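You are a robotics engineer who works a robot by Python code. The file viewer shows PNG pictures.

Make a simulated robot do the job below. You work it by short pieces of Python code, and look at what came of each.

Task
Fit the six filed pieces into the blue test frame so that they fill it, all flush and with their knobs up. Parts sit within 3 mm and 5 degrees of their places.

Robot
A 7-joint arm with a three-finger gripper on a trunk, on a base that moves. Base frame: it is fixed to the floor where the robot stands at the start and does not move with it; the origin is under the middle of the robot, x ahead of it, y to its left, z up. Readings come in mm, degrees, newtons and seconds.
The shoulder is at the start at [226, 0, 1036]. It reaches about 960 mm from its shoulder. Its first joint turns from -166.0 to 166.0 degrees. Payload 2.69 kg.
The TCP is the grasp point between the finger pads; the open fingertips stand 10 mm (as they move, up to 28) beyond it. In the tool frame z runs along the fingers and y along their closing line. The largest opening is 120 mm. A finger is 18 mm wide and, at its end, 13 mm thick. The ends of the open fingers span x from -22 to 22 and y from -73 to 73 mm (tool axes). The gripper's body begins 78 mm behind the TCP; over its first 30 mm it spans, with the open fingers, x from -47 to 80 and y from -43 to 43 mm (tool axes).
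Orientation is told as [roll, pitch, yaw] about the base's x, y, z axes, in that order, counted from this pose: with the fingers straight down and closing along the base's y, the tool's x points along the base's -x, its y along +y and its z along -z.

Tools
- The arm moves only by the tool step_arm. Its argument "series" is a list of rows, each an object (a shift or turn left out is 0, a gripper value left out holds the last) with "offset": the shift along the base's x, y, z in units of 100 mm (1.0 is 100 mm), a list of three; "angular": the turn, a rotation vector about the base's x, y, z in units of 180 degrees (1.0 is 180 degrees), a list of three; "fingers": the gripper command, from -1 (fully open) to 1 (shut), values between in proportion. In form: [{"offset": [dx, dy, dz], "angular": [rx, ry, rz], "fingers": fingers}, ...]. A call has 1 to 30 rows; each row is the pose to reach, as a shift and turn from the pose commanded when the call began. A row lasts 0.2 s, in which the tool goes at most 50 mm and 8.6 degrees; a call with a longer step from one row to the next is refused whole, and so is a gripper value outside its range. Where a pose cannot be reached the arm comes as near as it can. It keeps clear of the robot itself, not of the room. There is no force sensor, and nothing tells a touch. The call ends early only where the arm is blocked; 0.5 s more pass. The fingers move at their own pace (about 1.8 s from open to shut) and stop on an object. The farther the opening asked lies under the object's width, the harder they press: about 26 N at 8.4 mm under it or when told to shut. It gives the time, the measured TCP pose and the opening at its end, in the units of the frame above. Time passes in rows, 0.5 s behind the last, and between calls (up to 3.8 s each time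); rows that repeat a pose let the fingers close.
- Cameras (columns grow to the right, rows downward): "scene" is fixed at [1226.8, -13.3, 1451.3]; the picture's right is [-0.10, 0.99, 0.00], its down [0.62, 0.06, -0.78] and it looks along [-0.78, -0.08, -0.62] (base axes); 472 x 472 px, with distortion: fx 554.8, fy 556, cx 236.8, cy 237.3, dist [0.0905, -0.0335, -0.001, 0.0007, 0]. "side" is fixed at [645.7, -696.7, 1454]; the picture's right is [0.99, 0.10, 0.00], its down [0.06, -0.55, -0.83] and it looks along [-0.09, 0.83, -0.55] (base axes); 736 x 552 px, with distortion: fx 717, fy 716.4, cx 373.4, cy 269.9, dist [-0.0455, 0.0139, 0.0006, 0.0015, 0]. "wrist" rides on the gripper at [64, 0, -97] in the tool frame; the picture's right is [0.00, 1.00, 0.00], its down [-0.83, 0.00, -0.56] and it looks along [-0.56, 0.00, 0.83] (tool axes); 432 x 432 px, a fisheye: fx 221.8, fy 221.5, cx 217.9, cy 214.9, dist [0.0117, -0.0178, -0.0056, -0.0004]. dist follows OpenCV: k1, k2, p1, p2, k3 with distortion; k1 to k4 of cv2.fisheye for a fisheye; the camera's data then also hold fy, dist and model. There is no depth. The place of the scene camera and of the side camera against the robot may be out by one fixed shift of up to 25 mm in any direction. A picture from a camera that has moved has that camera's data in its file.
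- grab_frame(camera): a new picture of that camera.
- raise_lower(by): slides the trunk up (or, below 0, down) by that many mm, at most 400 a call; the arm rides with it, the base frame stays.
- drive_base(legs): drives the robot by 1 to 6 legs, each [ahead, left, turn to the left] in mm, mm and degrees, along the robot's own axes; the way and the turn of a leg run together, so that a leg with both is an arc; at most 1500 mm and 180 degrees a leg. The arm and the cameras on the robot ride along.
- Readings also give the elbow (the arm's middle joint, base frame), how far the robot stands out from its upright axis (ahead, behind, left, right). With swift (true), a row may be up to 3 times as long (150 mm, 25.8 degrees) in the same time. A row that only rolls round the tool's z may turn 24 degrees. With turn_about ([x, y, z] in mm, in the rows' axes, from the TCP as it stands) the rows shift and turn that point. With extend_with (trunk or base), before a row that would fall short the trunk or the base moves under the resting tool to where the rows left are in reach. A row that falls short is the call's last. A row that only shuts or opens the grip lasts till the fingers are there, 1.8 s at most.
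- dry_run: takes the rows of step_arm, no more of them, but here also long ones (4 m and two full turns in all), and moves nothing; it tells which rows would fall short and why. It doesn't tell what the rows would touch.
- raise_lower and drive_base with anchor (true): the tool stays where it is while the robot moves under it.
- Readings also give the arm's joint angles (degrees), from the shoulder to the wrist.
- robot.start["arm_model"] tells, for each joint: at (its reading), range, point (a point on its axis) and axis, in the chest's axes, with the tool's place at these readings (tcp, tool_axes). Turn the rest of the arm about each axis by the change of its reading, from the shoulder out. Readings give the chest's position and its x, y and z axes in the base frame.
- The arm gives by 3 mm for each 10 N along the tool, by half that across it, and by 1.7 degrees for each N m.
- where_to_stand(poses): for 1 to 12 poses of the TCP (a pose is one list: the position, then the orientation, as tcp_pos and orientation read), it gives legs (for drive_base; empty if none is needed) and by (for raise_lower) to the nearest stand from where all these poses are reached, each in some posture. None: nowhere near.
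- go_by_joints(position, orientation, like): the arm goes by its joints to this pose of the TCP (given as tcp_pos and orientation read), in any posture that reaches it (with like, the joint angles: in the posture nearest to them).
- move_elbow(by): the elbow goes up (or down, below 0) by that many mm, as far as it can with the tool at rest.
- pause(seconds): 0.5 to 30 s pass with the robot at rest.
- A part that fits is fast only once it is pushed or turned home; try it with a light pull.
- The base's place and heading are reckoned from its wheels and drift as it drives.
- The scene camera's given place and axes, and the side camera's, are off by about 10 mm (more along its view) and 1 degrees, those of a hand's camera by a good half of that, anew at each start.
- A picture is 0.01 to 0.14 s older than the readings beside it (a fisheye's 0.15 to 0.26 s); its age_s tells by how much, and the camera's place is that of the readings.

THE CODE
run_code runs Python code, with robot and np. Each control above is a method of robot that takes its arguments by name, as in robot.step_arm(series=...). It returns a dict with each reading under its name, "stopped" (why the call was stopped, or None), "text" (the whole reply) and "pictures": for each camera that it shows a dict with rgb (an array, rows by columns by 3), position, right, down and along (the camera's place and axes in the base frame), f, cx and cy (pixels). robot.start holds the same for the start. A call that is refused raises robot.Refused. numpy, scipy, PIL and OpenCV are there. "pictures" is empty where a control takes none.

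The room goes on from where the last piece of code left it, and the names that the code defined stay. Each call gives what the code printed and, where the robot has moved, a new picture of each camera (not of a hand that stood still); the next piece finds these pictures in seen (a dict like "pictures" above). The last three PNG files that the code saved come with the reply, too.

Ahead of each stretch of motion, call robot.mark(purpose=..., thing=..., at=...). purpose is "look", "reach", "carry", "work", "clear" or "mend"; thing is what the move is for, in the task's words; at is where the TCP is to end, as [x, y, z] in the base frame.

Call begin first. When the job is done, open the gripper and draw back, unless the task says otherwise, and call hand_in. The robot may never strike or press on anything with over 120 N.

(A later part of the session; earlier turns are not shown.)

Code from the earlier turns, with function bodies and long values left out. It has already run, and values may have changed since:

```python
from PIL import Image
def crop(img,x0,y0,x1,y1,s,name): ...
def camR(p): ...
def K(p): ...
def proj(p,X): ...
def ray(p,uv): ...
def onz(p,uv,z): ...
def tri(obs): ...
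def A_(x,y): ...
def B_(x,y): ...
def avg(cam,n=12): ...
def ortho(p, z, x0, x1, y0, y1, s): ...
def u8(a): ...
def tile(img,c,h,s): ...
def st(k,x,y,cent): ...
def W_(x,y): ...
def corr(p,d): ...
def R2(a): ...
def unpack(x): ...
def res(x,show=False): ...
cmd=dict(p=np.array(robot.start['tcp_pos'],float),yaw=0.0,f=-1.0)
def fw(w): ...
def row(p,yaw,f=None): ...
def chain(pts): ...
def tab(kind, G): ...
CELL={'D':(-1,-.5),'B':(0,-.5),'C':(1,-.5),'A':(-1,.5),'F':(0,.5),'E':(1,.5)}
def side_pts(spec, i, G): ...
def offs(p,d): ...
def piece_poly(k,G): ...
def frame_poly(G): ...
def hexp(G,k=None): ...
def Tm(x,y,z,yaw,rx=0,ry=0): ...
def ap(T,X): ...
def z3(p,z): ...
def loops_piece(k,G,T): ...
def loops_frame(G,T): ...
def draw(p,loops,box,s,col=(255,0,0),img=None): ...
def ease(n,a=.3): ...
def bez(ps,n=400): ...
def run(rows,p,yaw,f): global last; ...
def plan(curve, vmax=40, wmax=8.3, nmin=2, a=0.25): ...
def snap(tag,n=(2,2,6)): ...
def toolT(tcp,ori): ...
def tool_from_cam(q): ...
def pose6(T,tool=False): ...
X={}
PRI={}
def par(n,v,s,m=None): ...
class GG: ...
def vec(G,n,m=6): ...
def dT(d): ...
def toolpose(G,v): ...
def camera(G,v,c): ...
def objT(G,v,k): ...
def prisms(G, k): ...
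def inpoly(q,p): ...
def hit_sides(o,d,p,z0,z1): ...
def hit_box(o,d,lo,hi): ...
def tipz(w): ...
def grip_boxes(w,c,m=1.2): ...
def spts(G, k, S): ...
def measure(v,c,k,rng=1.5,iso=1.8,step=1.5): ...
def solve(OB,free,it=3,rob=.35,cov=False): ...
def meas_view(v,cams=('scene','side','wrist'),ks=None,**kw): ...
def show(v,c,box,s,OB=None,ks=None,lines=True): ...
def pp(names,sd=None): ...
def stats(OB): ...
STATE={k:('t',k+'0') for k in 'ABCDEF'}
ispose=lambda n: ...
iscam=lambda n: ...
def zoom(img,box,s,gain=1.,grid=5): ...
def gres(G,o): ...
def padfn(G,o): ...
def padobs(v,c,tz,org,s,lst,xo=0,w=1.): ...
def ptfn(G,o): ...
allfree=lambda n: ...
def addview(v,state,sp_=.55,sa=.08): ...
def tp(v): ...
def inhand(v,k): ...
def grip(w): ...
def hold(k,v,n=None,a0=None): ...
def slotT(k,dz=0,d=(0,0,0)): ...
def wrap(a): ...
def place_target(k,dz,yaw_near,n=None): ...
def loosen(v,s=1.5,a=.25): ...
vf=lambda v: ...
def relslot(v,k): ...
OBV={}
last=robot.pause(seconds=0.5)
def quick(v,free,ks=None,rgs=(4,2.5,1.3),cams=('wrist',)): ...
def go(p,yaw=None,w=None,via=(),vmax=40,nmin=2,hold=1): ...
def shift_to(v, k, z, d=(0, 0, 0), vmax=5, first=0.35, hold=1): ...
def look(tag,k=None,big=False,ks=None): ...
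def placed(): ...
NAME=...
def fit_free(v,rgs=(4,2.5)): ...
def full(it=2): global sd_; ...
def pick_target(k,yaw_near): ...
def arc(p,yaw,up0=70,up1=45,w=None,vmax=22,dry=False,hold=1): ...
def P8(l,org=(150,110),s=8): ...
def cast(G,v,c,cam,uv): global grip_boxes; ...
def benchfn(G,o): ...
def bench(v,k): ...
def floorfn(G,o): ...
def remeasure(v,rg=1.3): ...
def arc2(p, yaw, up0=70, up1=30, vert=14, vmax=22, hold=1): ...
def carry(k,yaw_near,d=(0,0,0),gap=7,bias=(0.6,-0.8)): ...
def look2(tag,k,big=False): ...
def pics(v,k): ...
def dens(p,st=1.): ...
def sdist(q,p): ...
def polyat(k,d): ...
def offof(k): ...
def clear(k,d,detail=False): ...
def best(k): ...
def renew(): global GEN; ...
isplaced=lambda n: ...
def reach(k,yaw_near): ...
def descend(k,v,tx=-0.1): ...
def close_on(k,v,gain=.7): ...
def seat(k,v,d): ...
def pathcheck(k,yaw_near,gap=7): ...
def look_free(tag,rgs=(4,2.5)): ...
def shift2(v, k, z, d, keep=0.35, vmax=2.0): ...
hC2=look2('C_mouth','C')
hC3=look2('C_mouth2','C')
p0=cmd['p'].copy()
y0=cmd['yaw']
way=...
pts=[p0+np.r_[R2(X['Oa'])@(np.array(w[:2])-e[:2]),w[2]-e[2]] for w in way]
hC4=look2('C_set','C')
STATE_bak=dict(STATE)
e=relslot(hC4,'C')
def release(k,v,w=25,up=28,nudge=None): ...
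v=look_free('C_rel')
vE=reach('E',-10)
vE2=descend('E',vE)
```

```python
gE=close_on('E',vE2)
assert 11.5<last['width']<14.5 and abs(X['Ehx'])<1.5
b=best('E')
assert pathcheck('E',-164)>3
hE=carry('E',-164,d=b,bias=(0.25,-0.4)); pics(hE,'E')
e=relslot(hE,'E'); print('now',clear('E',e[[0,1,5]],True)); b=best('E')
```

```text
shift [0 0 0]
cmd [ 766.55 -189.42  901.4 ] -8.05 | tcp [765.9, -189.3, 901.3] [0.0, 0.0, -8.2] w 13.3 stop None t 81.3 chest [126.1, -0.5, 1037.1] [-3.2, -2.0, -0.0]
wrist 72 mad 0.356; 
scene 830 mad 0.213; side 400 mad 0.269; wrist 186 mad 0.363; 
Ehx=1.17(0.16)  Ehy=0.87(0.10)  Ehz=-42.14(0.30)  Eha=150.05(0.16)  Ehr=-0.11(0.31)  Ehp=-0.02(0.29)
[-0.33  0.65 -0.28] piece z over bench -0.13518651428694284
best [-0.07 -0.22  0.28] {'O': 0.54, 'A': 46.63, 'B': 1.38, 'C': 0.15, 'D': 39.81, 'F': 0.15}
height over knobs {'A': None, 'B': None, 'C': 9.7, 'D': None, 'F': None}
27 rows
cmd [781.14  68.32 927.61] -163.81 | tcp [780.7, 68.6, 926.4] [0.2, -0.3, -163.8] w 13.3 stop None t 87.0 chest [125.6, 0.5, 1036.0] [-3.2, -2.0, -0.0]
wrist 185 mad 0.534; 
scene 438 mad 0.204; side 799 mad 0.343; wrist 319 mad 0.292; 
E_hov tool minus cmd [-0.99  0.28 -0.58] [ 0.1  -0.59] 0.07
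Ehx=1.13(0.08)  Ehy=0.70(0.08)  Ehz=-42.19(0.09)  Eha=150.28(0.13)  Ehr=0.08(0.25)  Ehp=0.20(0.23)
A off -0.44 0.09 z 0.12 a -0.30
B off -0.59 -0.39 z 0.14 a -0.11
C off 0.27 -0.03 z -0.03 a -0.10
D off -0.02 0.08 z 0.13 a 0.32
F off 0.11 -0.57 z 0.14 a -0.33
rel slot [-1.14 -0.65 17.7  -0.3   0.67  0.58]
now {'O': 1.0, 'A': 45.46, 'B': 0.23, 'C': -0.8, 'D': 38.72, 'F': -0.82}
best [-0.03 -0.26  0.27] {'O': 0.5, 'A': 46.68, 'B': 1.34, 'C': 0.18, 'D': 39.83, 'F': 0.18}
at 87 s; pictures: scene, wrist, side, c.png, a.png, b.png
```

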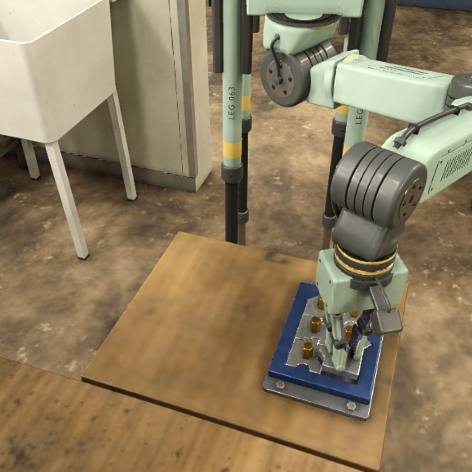

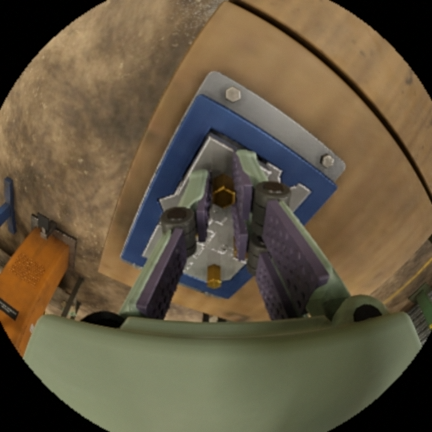

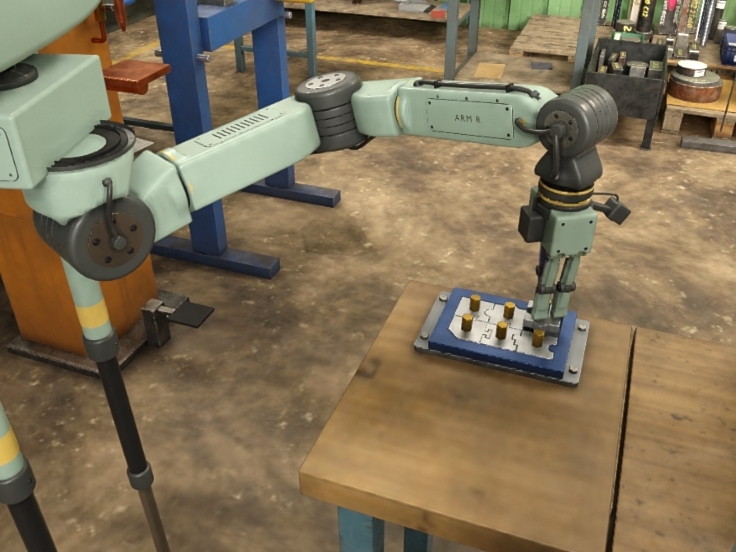

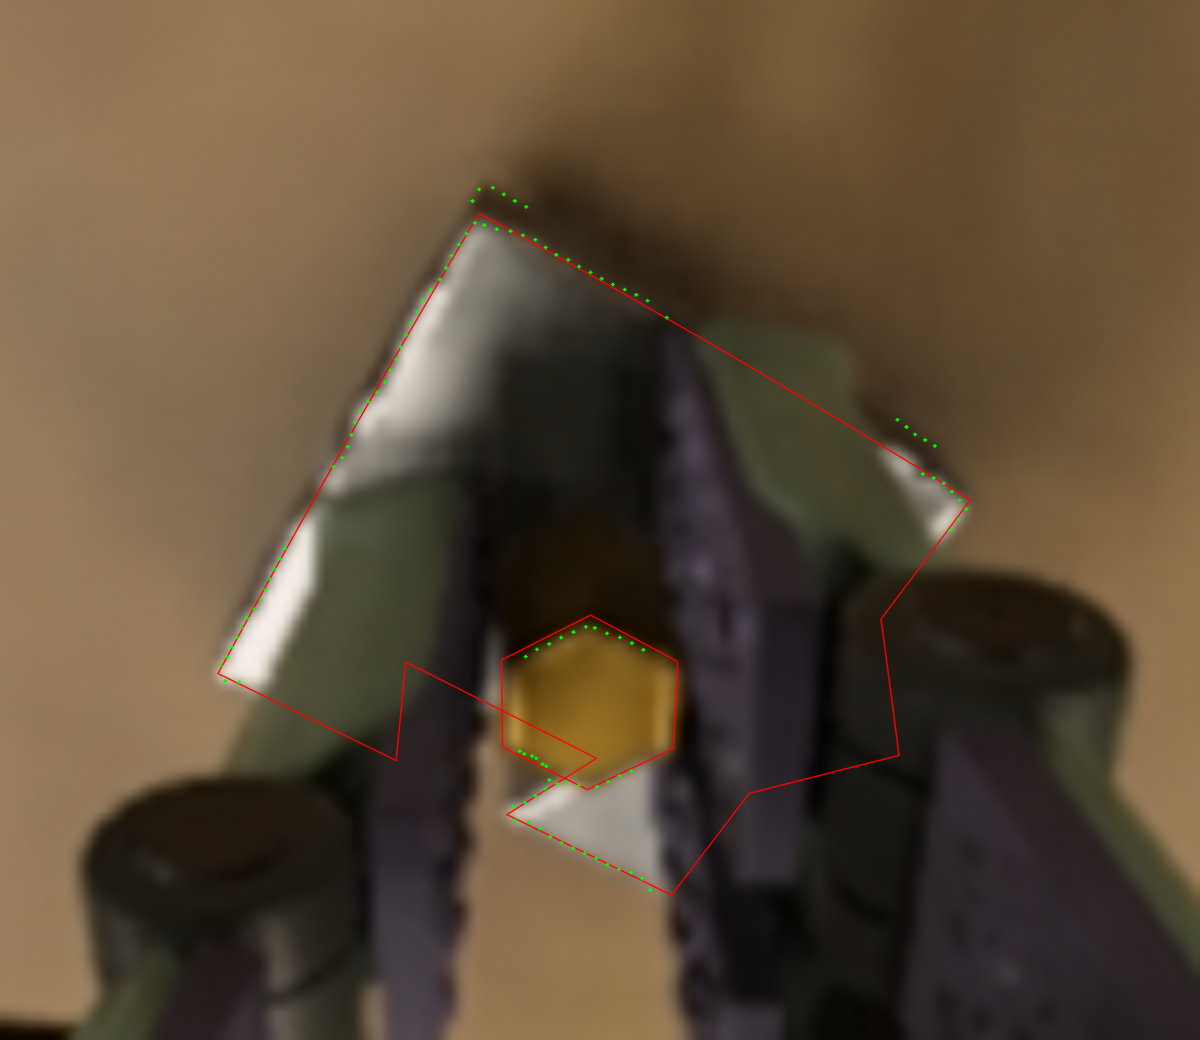

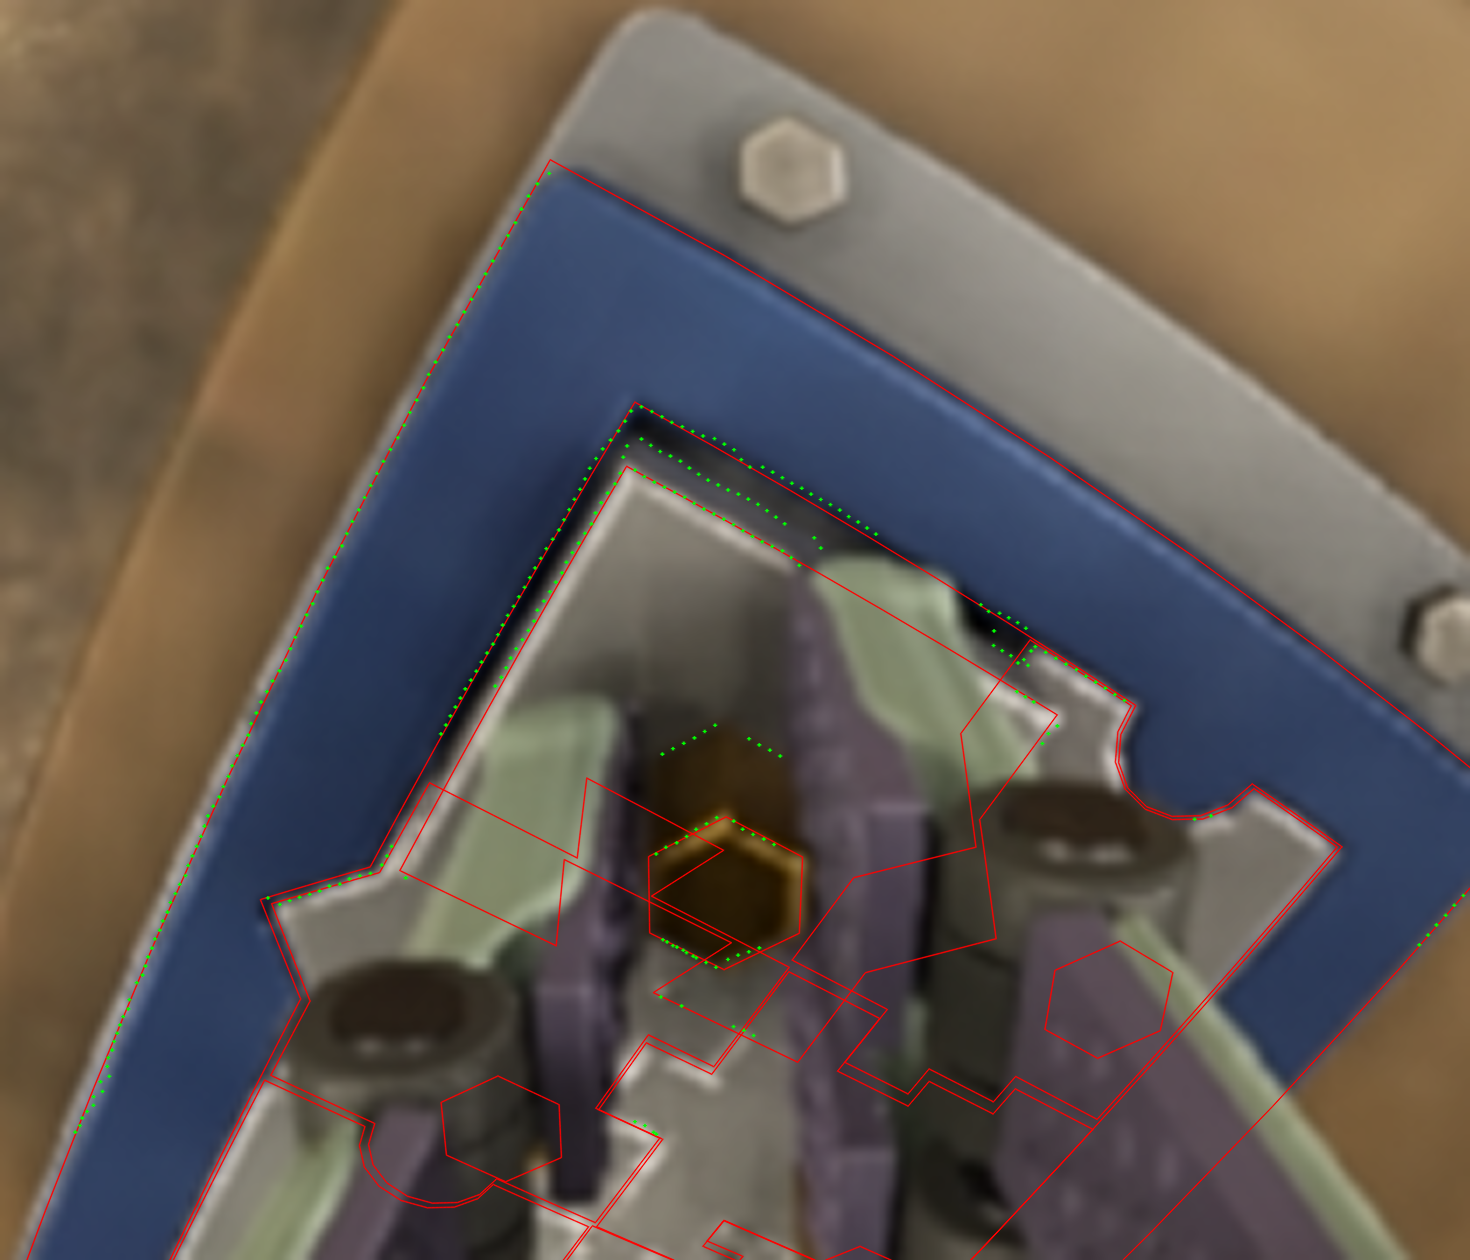

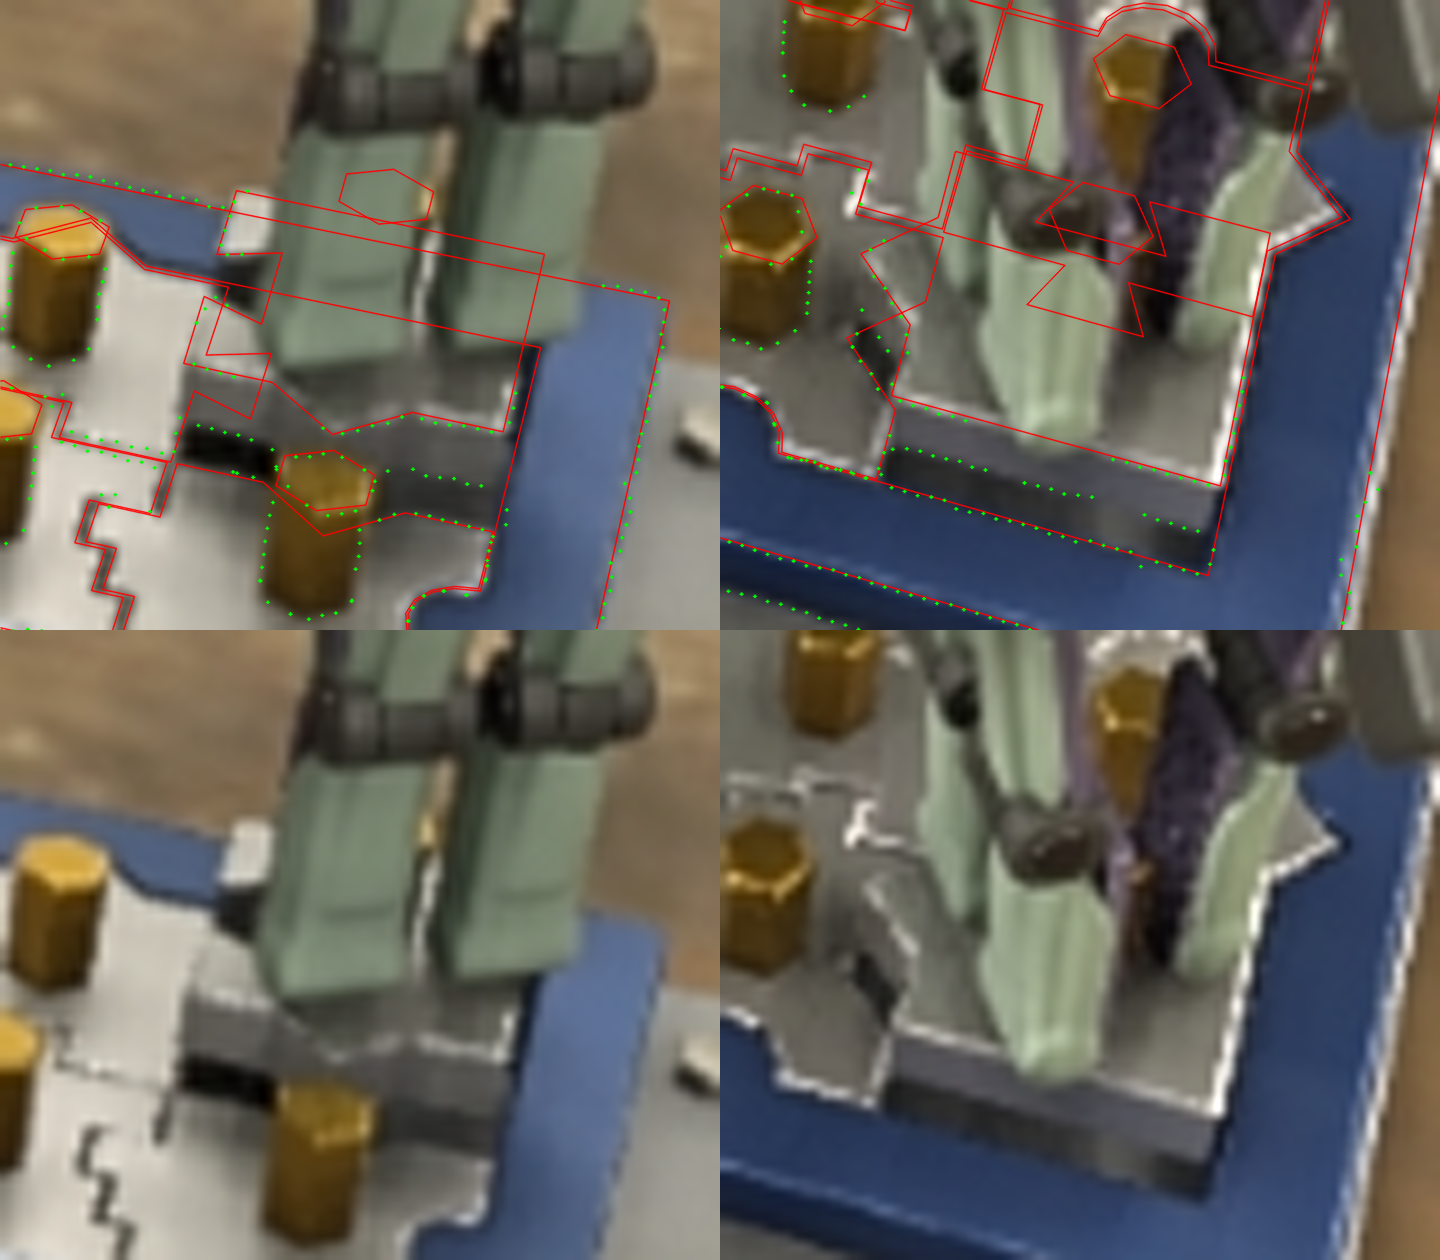

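```python
shift2(hE,'E',8.5,(-0.05,-0.25,0.2))
renew(); hE2=look2('E_mouth','E'); pics(hE2,'E')
e=relslot(hE2,'E'); print('now',clear('E',e[[0,1,5]],True))
```

```text
cmd [781.81  68.36 917.9 ] -164.2 | tcp [782.0, 69.1, 916.1] [0.0, -0.4, -164.2] w 13.3 stop None t 88.7 chest [127.0, 1.4, 1034.0] [-3.2, -2.0, -0.0]
wrist 132 mad 0.211; 
scene 407 mad 0.189; side 773 mad 0.338; wrist 223 mad 0.282; 
E_mouth tool minus cmd [-0.21  0.29 -0.77] [ 0.22 -0.52] 0.1
Ehx=1.07(0.07)  Ehy=0.60(0.07)  Ehz=-42.24(0.08)  Eha=150.36(0.12)  Ehr=0.12(0.23)  Ehp=0.34(0.21)
A off -0.53 0.42 z 0.06 a -0.12
B off -0.33 -0.24 z 0.09 a -0.32
C off 0.24 -0.43 z 0.03 a -0.05
D off -0.16 0.42 z 0.06 a -0.01
F off -0.25 -0.15 z 0.05 a -0.91
rel slot [ 0.34 -0.16  7.75 -0.33  0.68  0.3 ]
now {'O': 0.12, 'A': 47.2, 'B': 1.38, 'C': 0.58, 'D': 40.25, 'F': -0.12}
at 89 s; pictures: scene, wrist, side, a.png, b.png
```

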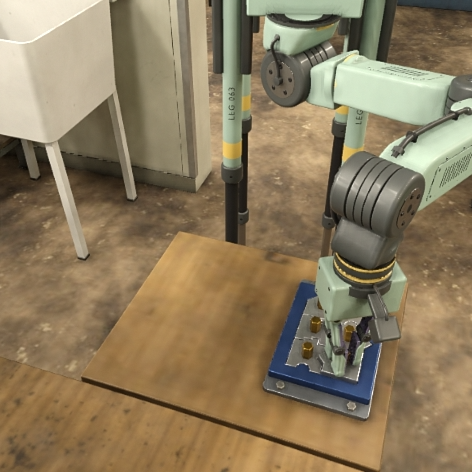

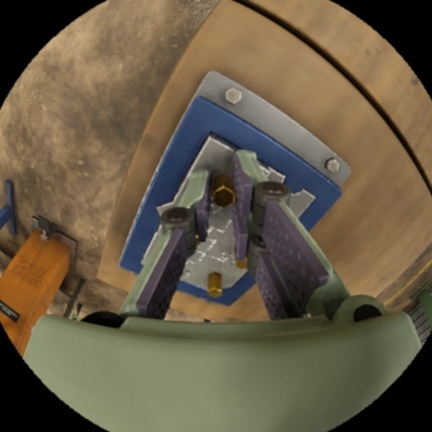

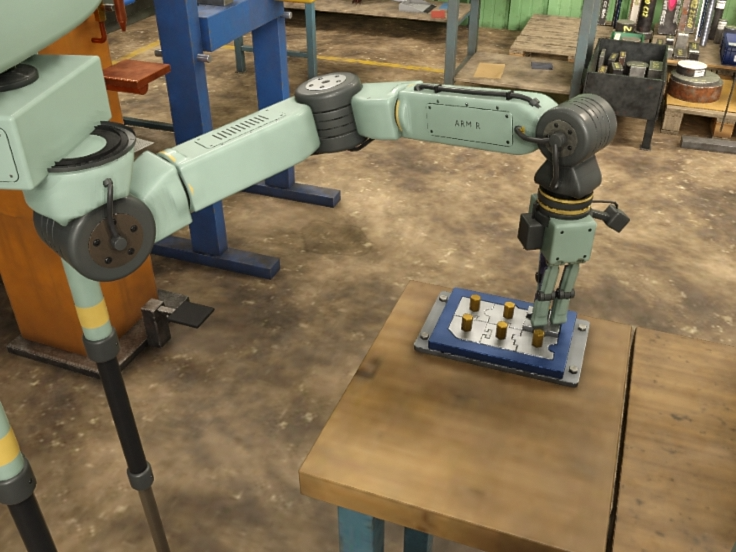

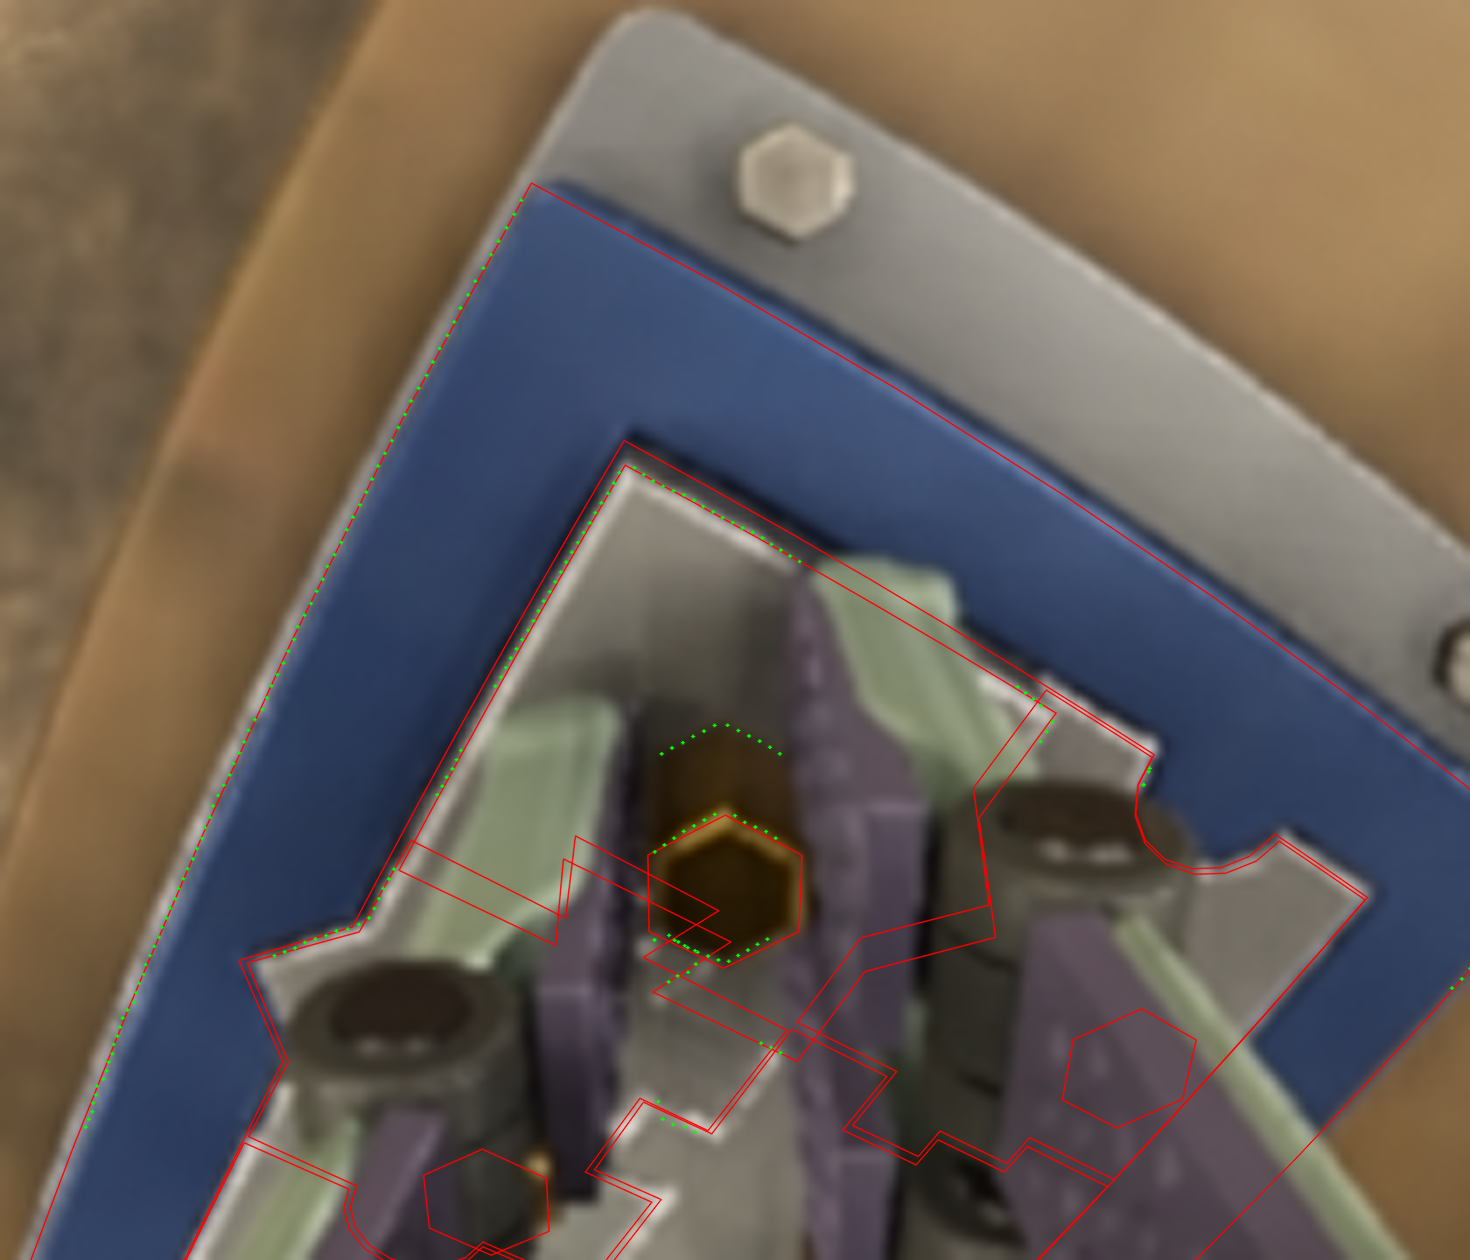

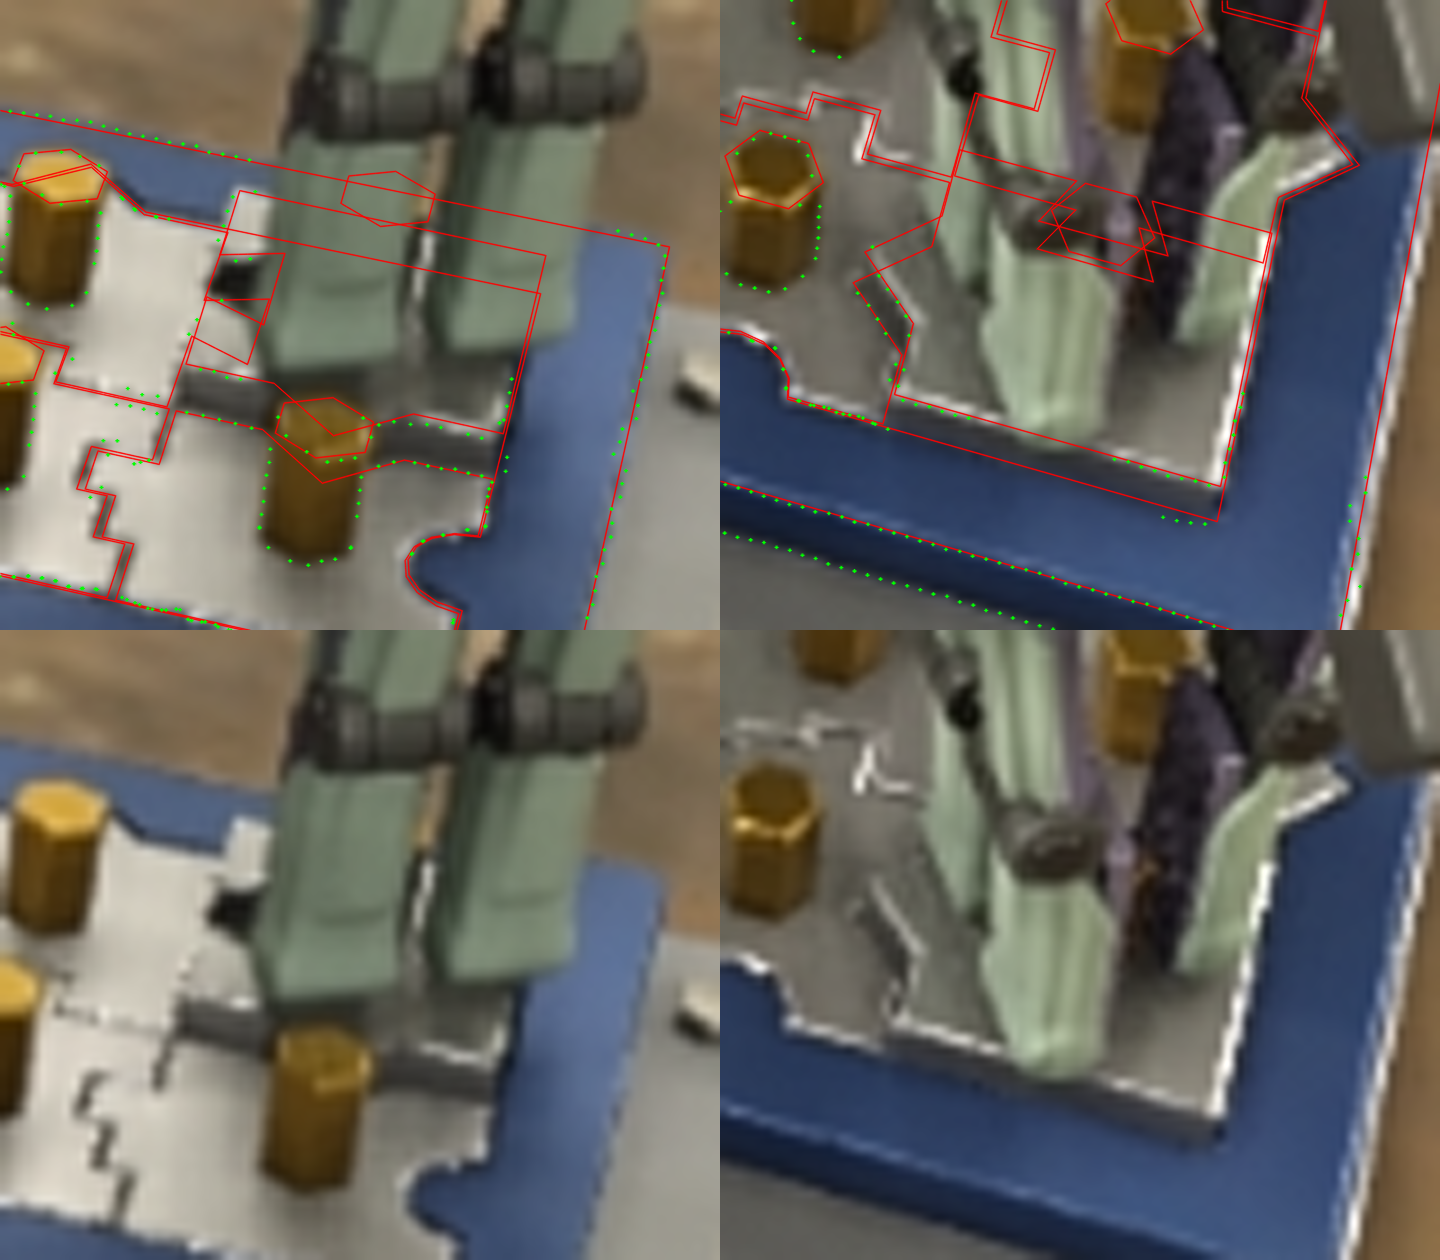

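```python
go(cmd['p']+[0,0,-9.3],vmax=2.5)
renew(); hE3=look2('E_set','E'); pics(hE3,'E')
```

```text
cmd [781.81  68.36 908.6 ] -164.2 | tcp [781.8, 69.3, 909.4] [0.2, 0.0, -164.3] w 13.3 stop None t 90.0 chest [126.6, 1.3, 1034.2] [-3.2, -2.0, -0.0]
wrist 182 mad 0.472; 
scene 382 mad 0.208; side 740 mad 0.320; wrist 233 mad 0.185; 
E_set tool minus cmd [-0.67  0.29  1.17] [0.11 0.02] 0.02
Ehx=1.06(0.07)  Ehy=0.56(0.07)  Ehz=-42.26(0.08)  Eha=150.49(0.10)  Ehr=0.19(0.22)  Ehp=0.47(0.20)
A off -0.53 0.46 z 0.05 a -0.16
B off -0.23 -0.15 z 0.09 a -0.68
C off 0.39 -0.48 z -0.01 a -0.18
D off -0.29 0.70 z 0.05 a -0.22
F off -0.35 0.17 z 0.08 a -0.18
rel slot [0.18 0.02 0.36 0.1  0.4  0.36]
at 90 s; pictures: scene, wrist, side, a.png, b.png
```

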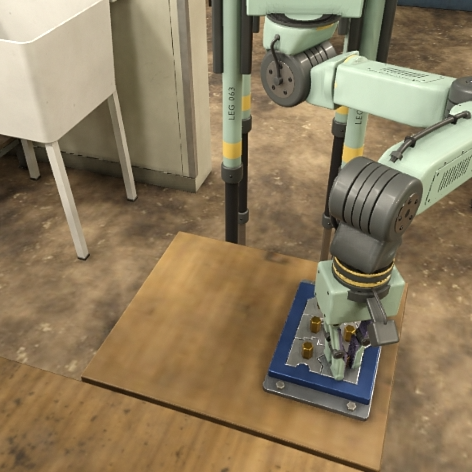

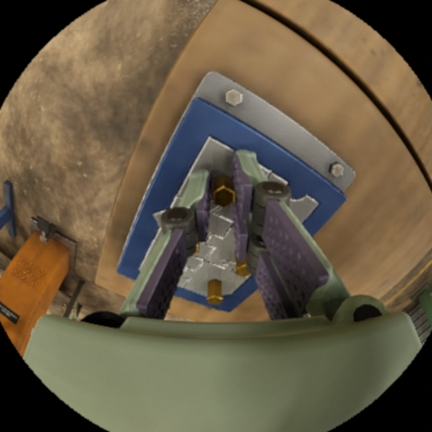

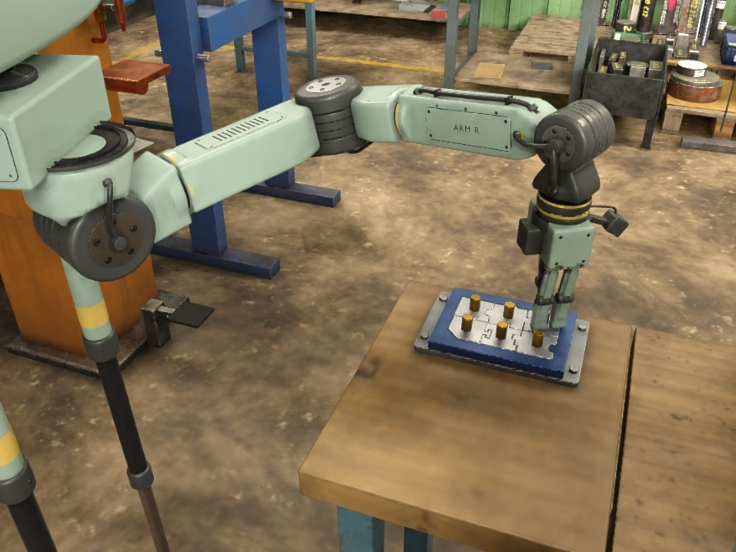

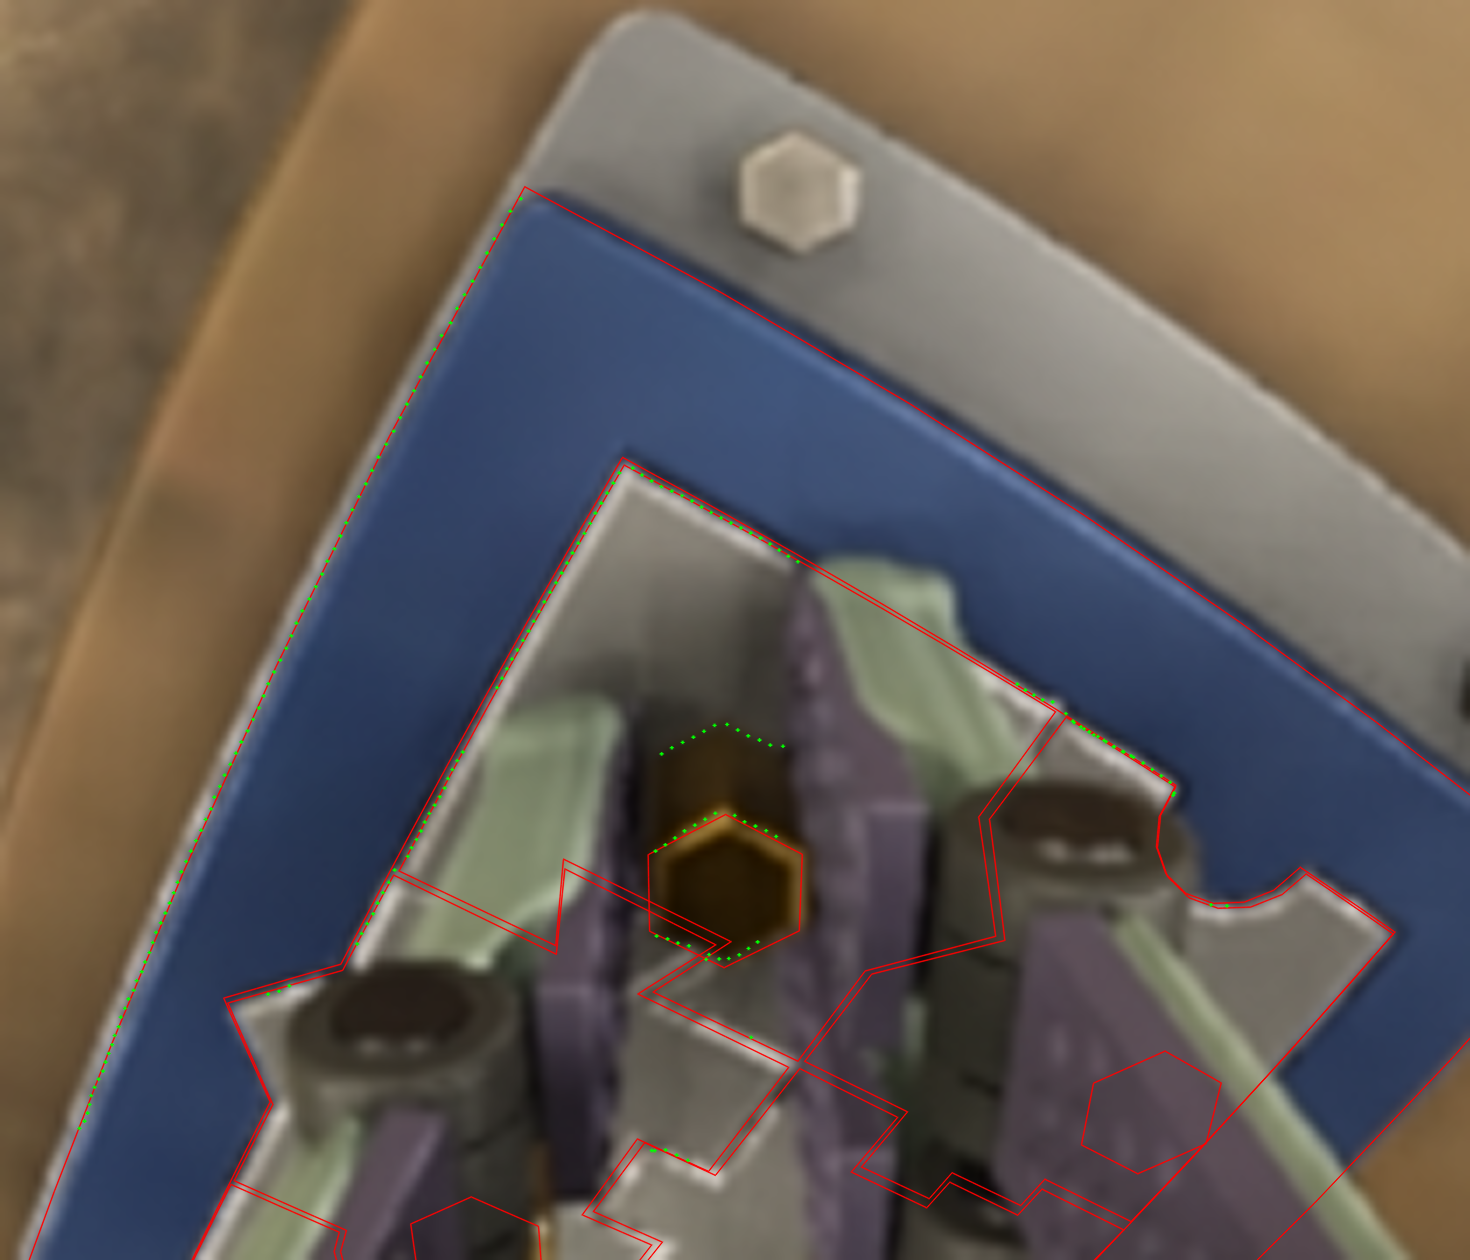

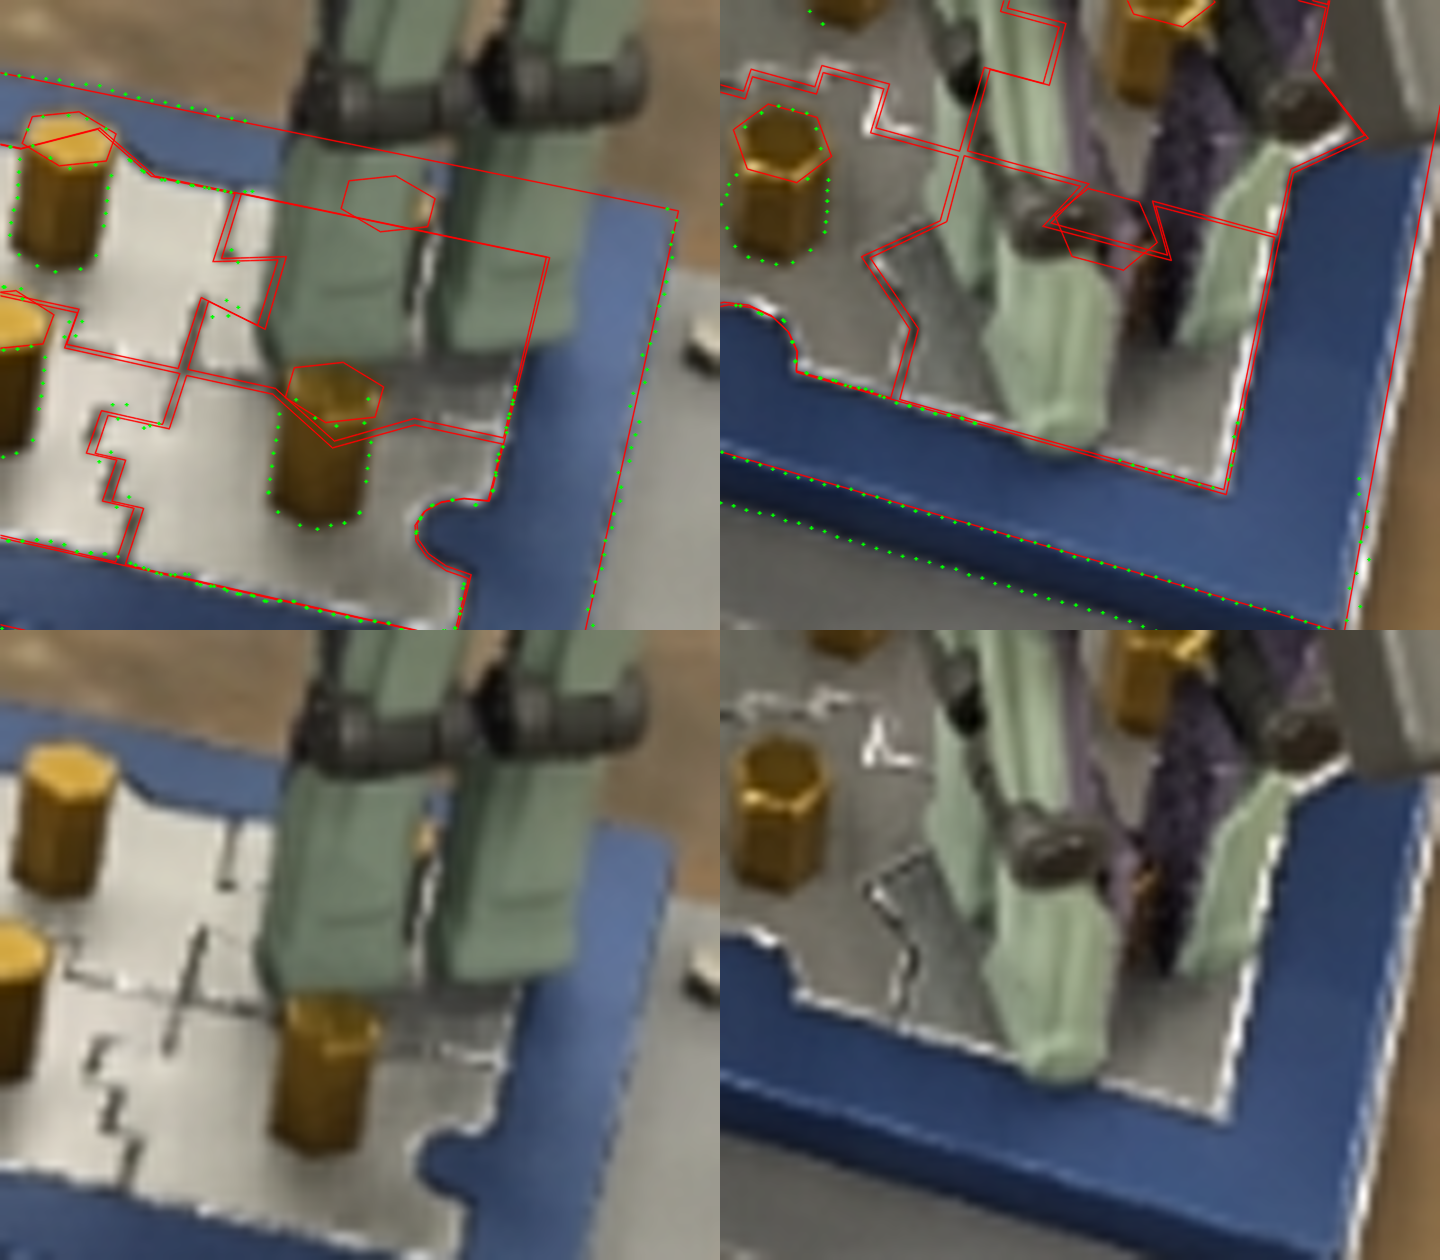

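```python
e=relslot(hE3,'E'); n='Ef'
par(n+'x',CELL['E'][0]*X['c']+e[0],.8); par(n+'y',CELL['E'][1]*X['c']+e[1],.8); par(n+'a',e[5],1); par(n+'z',0.05,.1)
p0=cmd['p'].copy(); y=cmd['yaw']; pe=p0+[-45,0,150]
robot.mark(purpose='clear',thing=NAME['E'],at=[float(x) for x in pe])
rows=[row(p0,y,fw(25))]+[row(p0+d_,y,f_) for d_,f_ in [((0,0,4),fw(25)),((0,0,16),fw(25)),((0,0,36),fw(25)),((-4,0,60),-1),((-13,0,85),-1),((-24,0,108),-1),((-34,0,128),-1),((-41,0,142),-1),((-44,0,148),-1),((-45,0,150),-1),((-45,0,150),-1)]]
run(rows,pe,y,-1.); STATE['E']=('f','Ef'); renew()
for k,s in STATE.items(): PRI[s[1]+'z']=(0,3); PRI[s[1]+'x']=(X[s[1]+'x'],3); PRI[s[1]+'y']=(X[s[1]+'y'],3); PRI[s[1]+'a']=(X[s[1]+'a'],3)
vf_=look_free('end')
Image.fromarray(show(vf_,'wrist',(110,50,330,260),6,None,lines=False)).save('a.png')
Image.fromarray(show(vf_,'side',(405,275,600,395),7,None,lines=False)).save('b.png')
Image.fromarray(show(vf_,'scene',(255,270,400,425),7,None,lines=False)).save('c.png')
```

```text
cmd [ 736.81   68.36 1058.6 ] -164.2 | tcp [738.2, 71.0, 1058.5] [0.0, -0.1, -164.3] w 120.2 stop None t 92.8 chest [126.7, -0.6, 1035.1] [-3.2, -2.0, -0.0]
wrist 810 mad 0.354; 
scene 752 mad 0.236; side 801 mad 0.286; wrist 749 mad 0.279; 
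end minus cmd [ 1.17  1.89 -1.43]
A off -0.46 0.24 z 0.07 a -0.06
B off -0.38 -0.48 z 0.72 a -0.63
C off 0.20 -0.38 z 0.48 a 0.39
D off 0.14 0.02 z 0.47 a -0.69
E off -0.06 0.13 z 0.32 a 0.93
F off -0.23 0.01 z 0.31 a 0.72
at 93 s; pictures: scene, wrist, side, a.png, b.png, c.png
```

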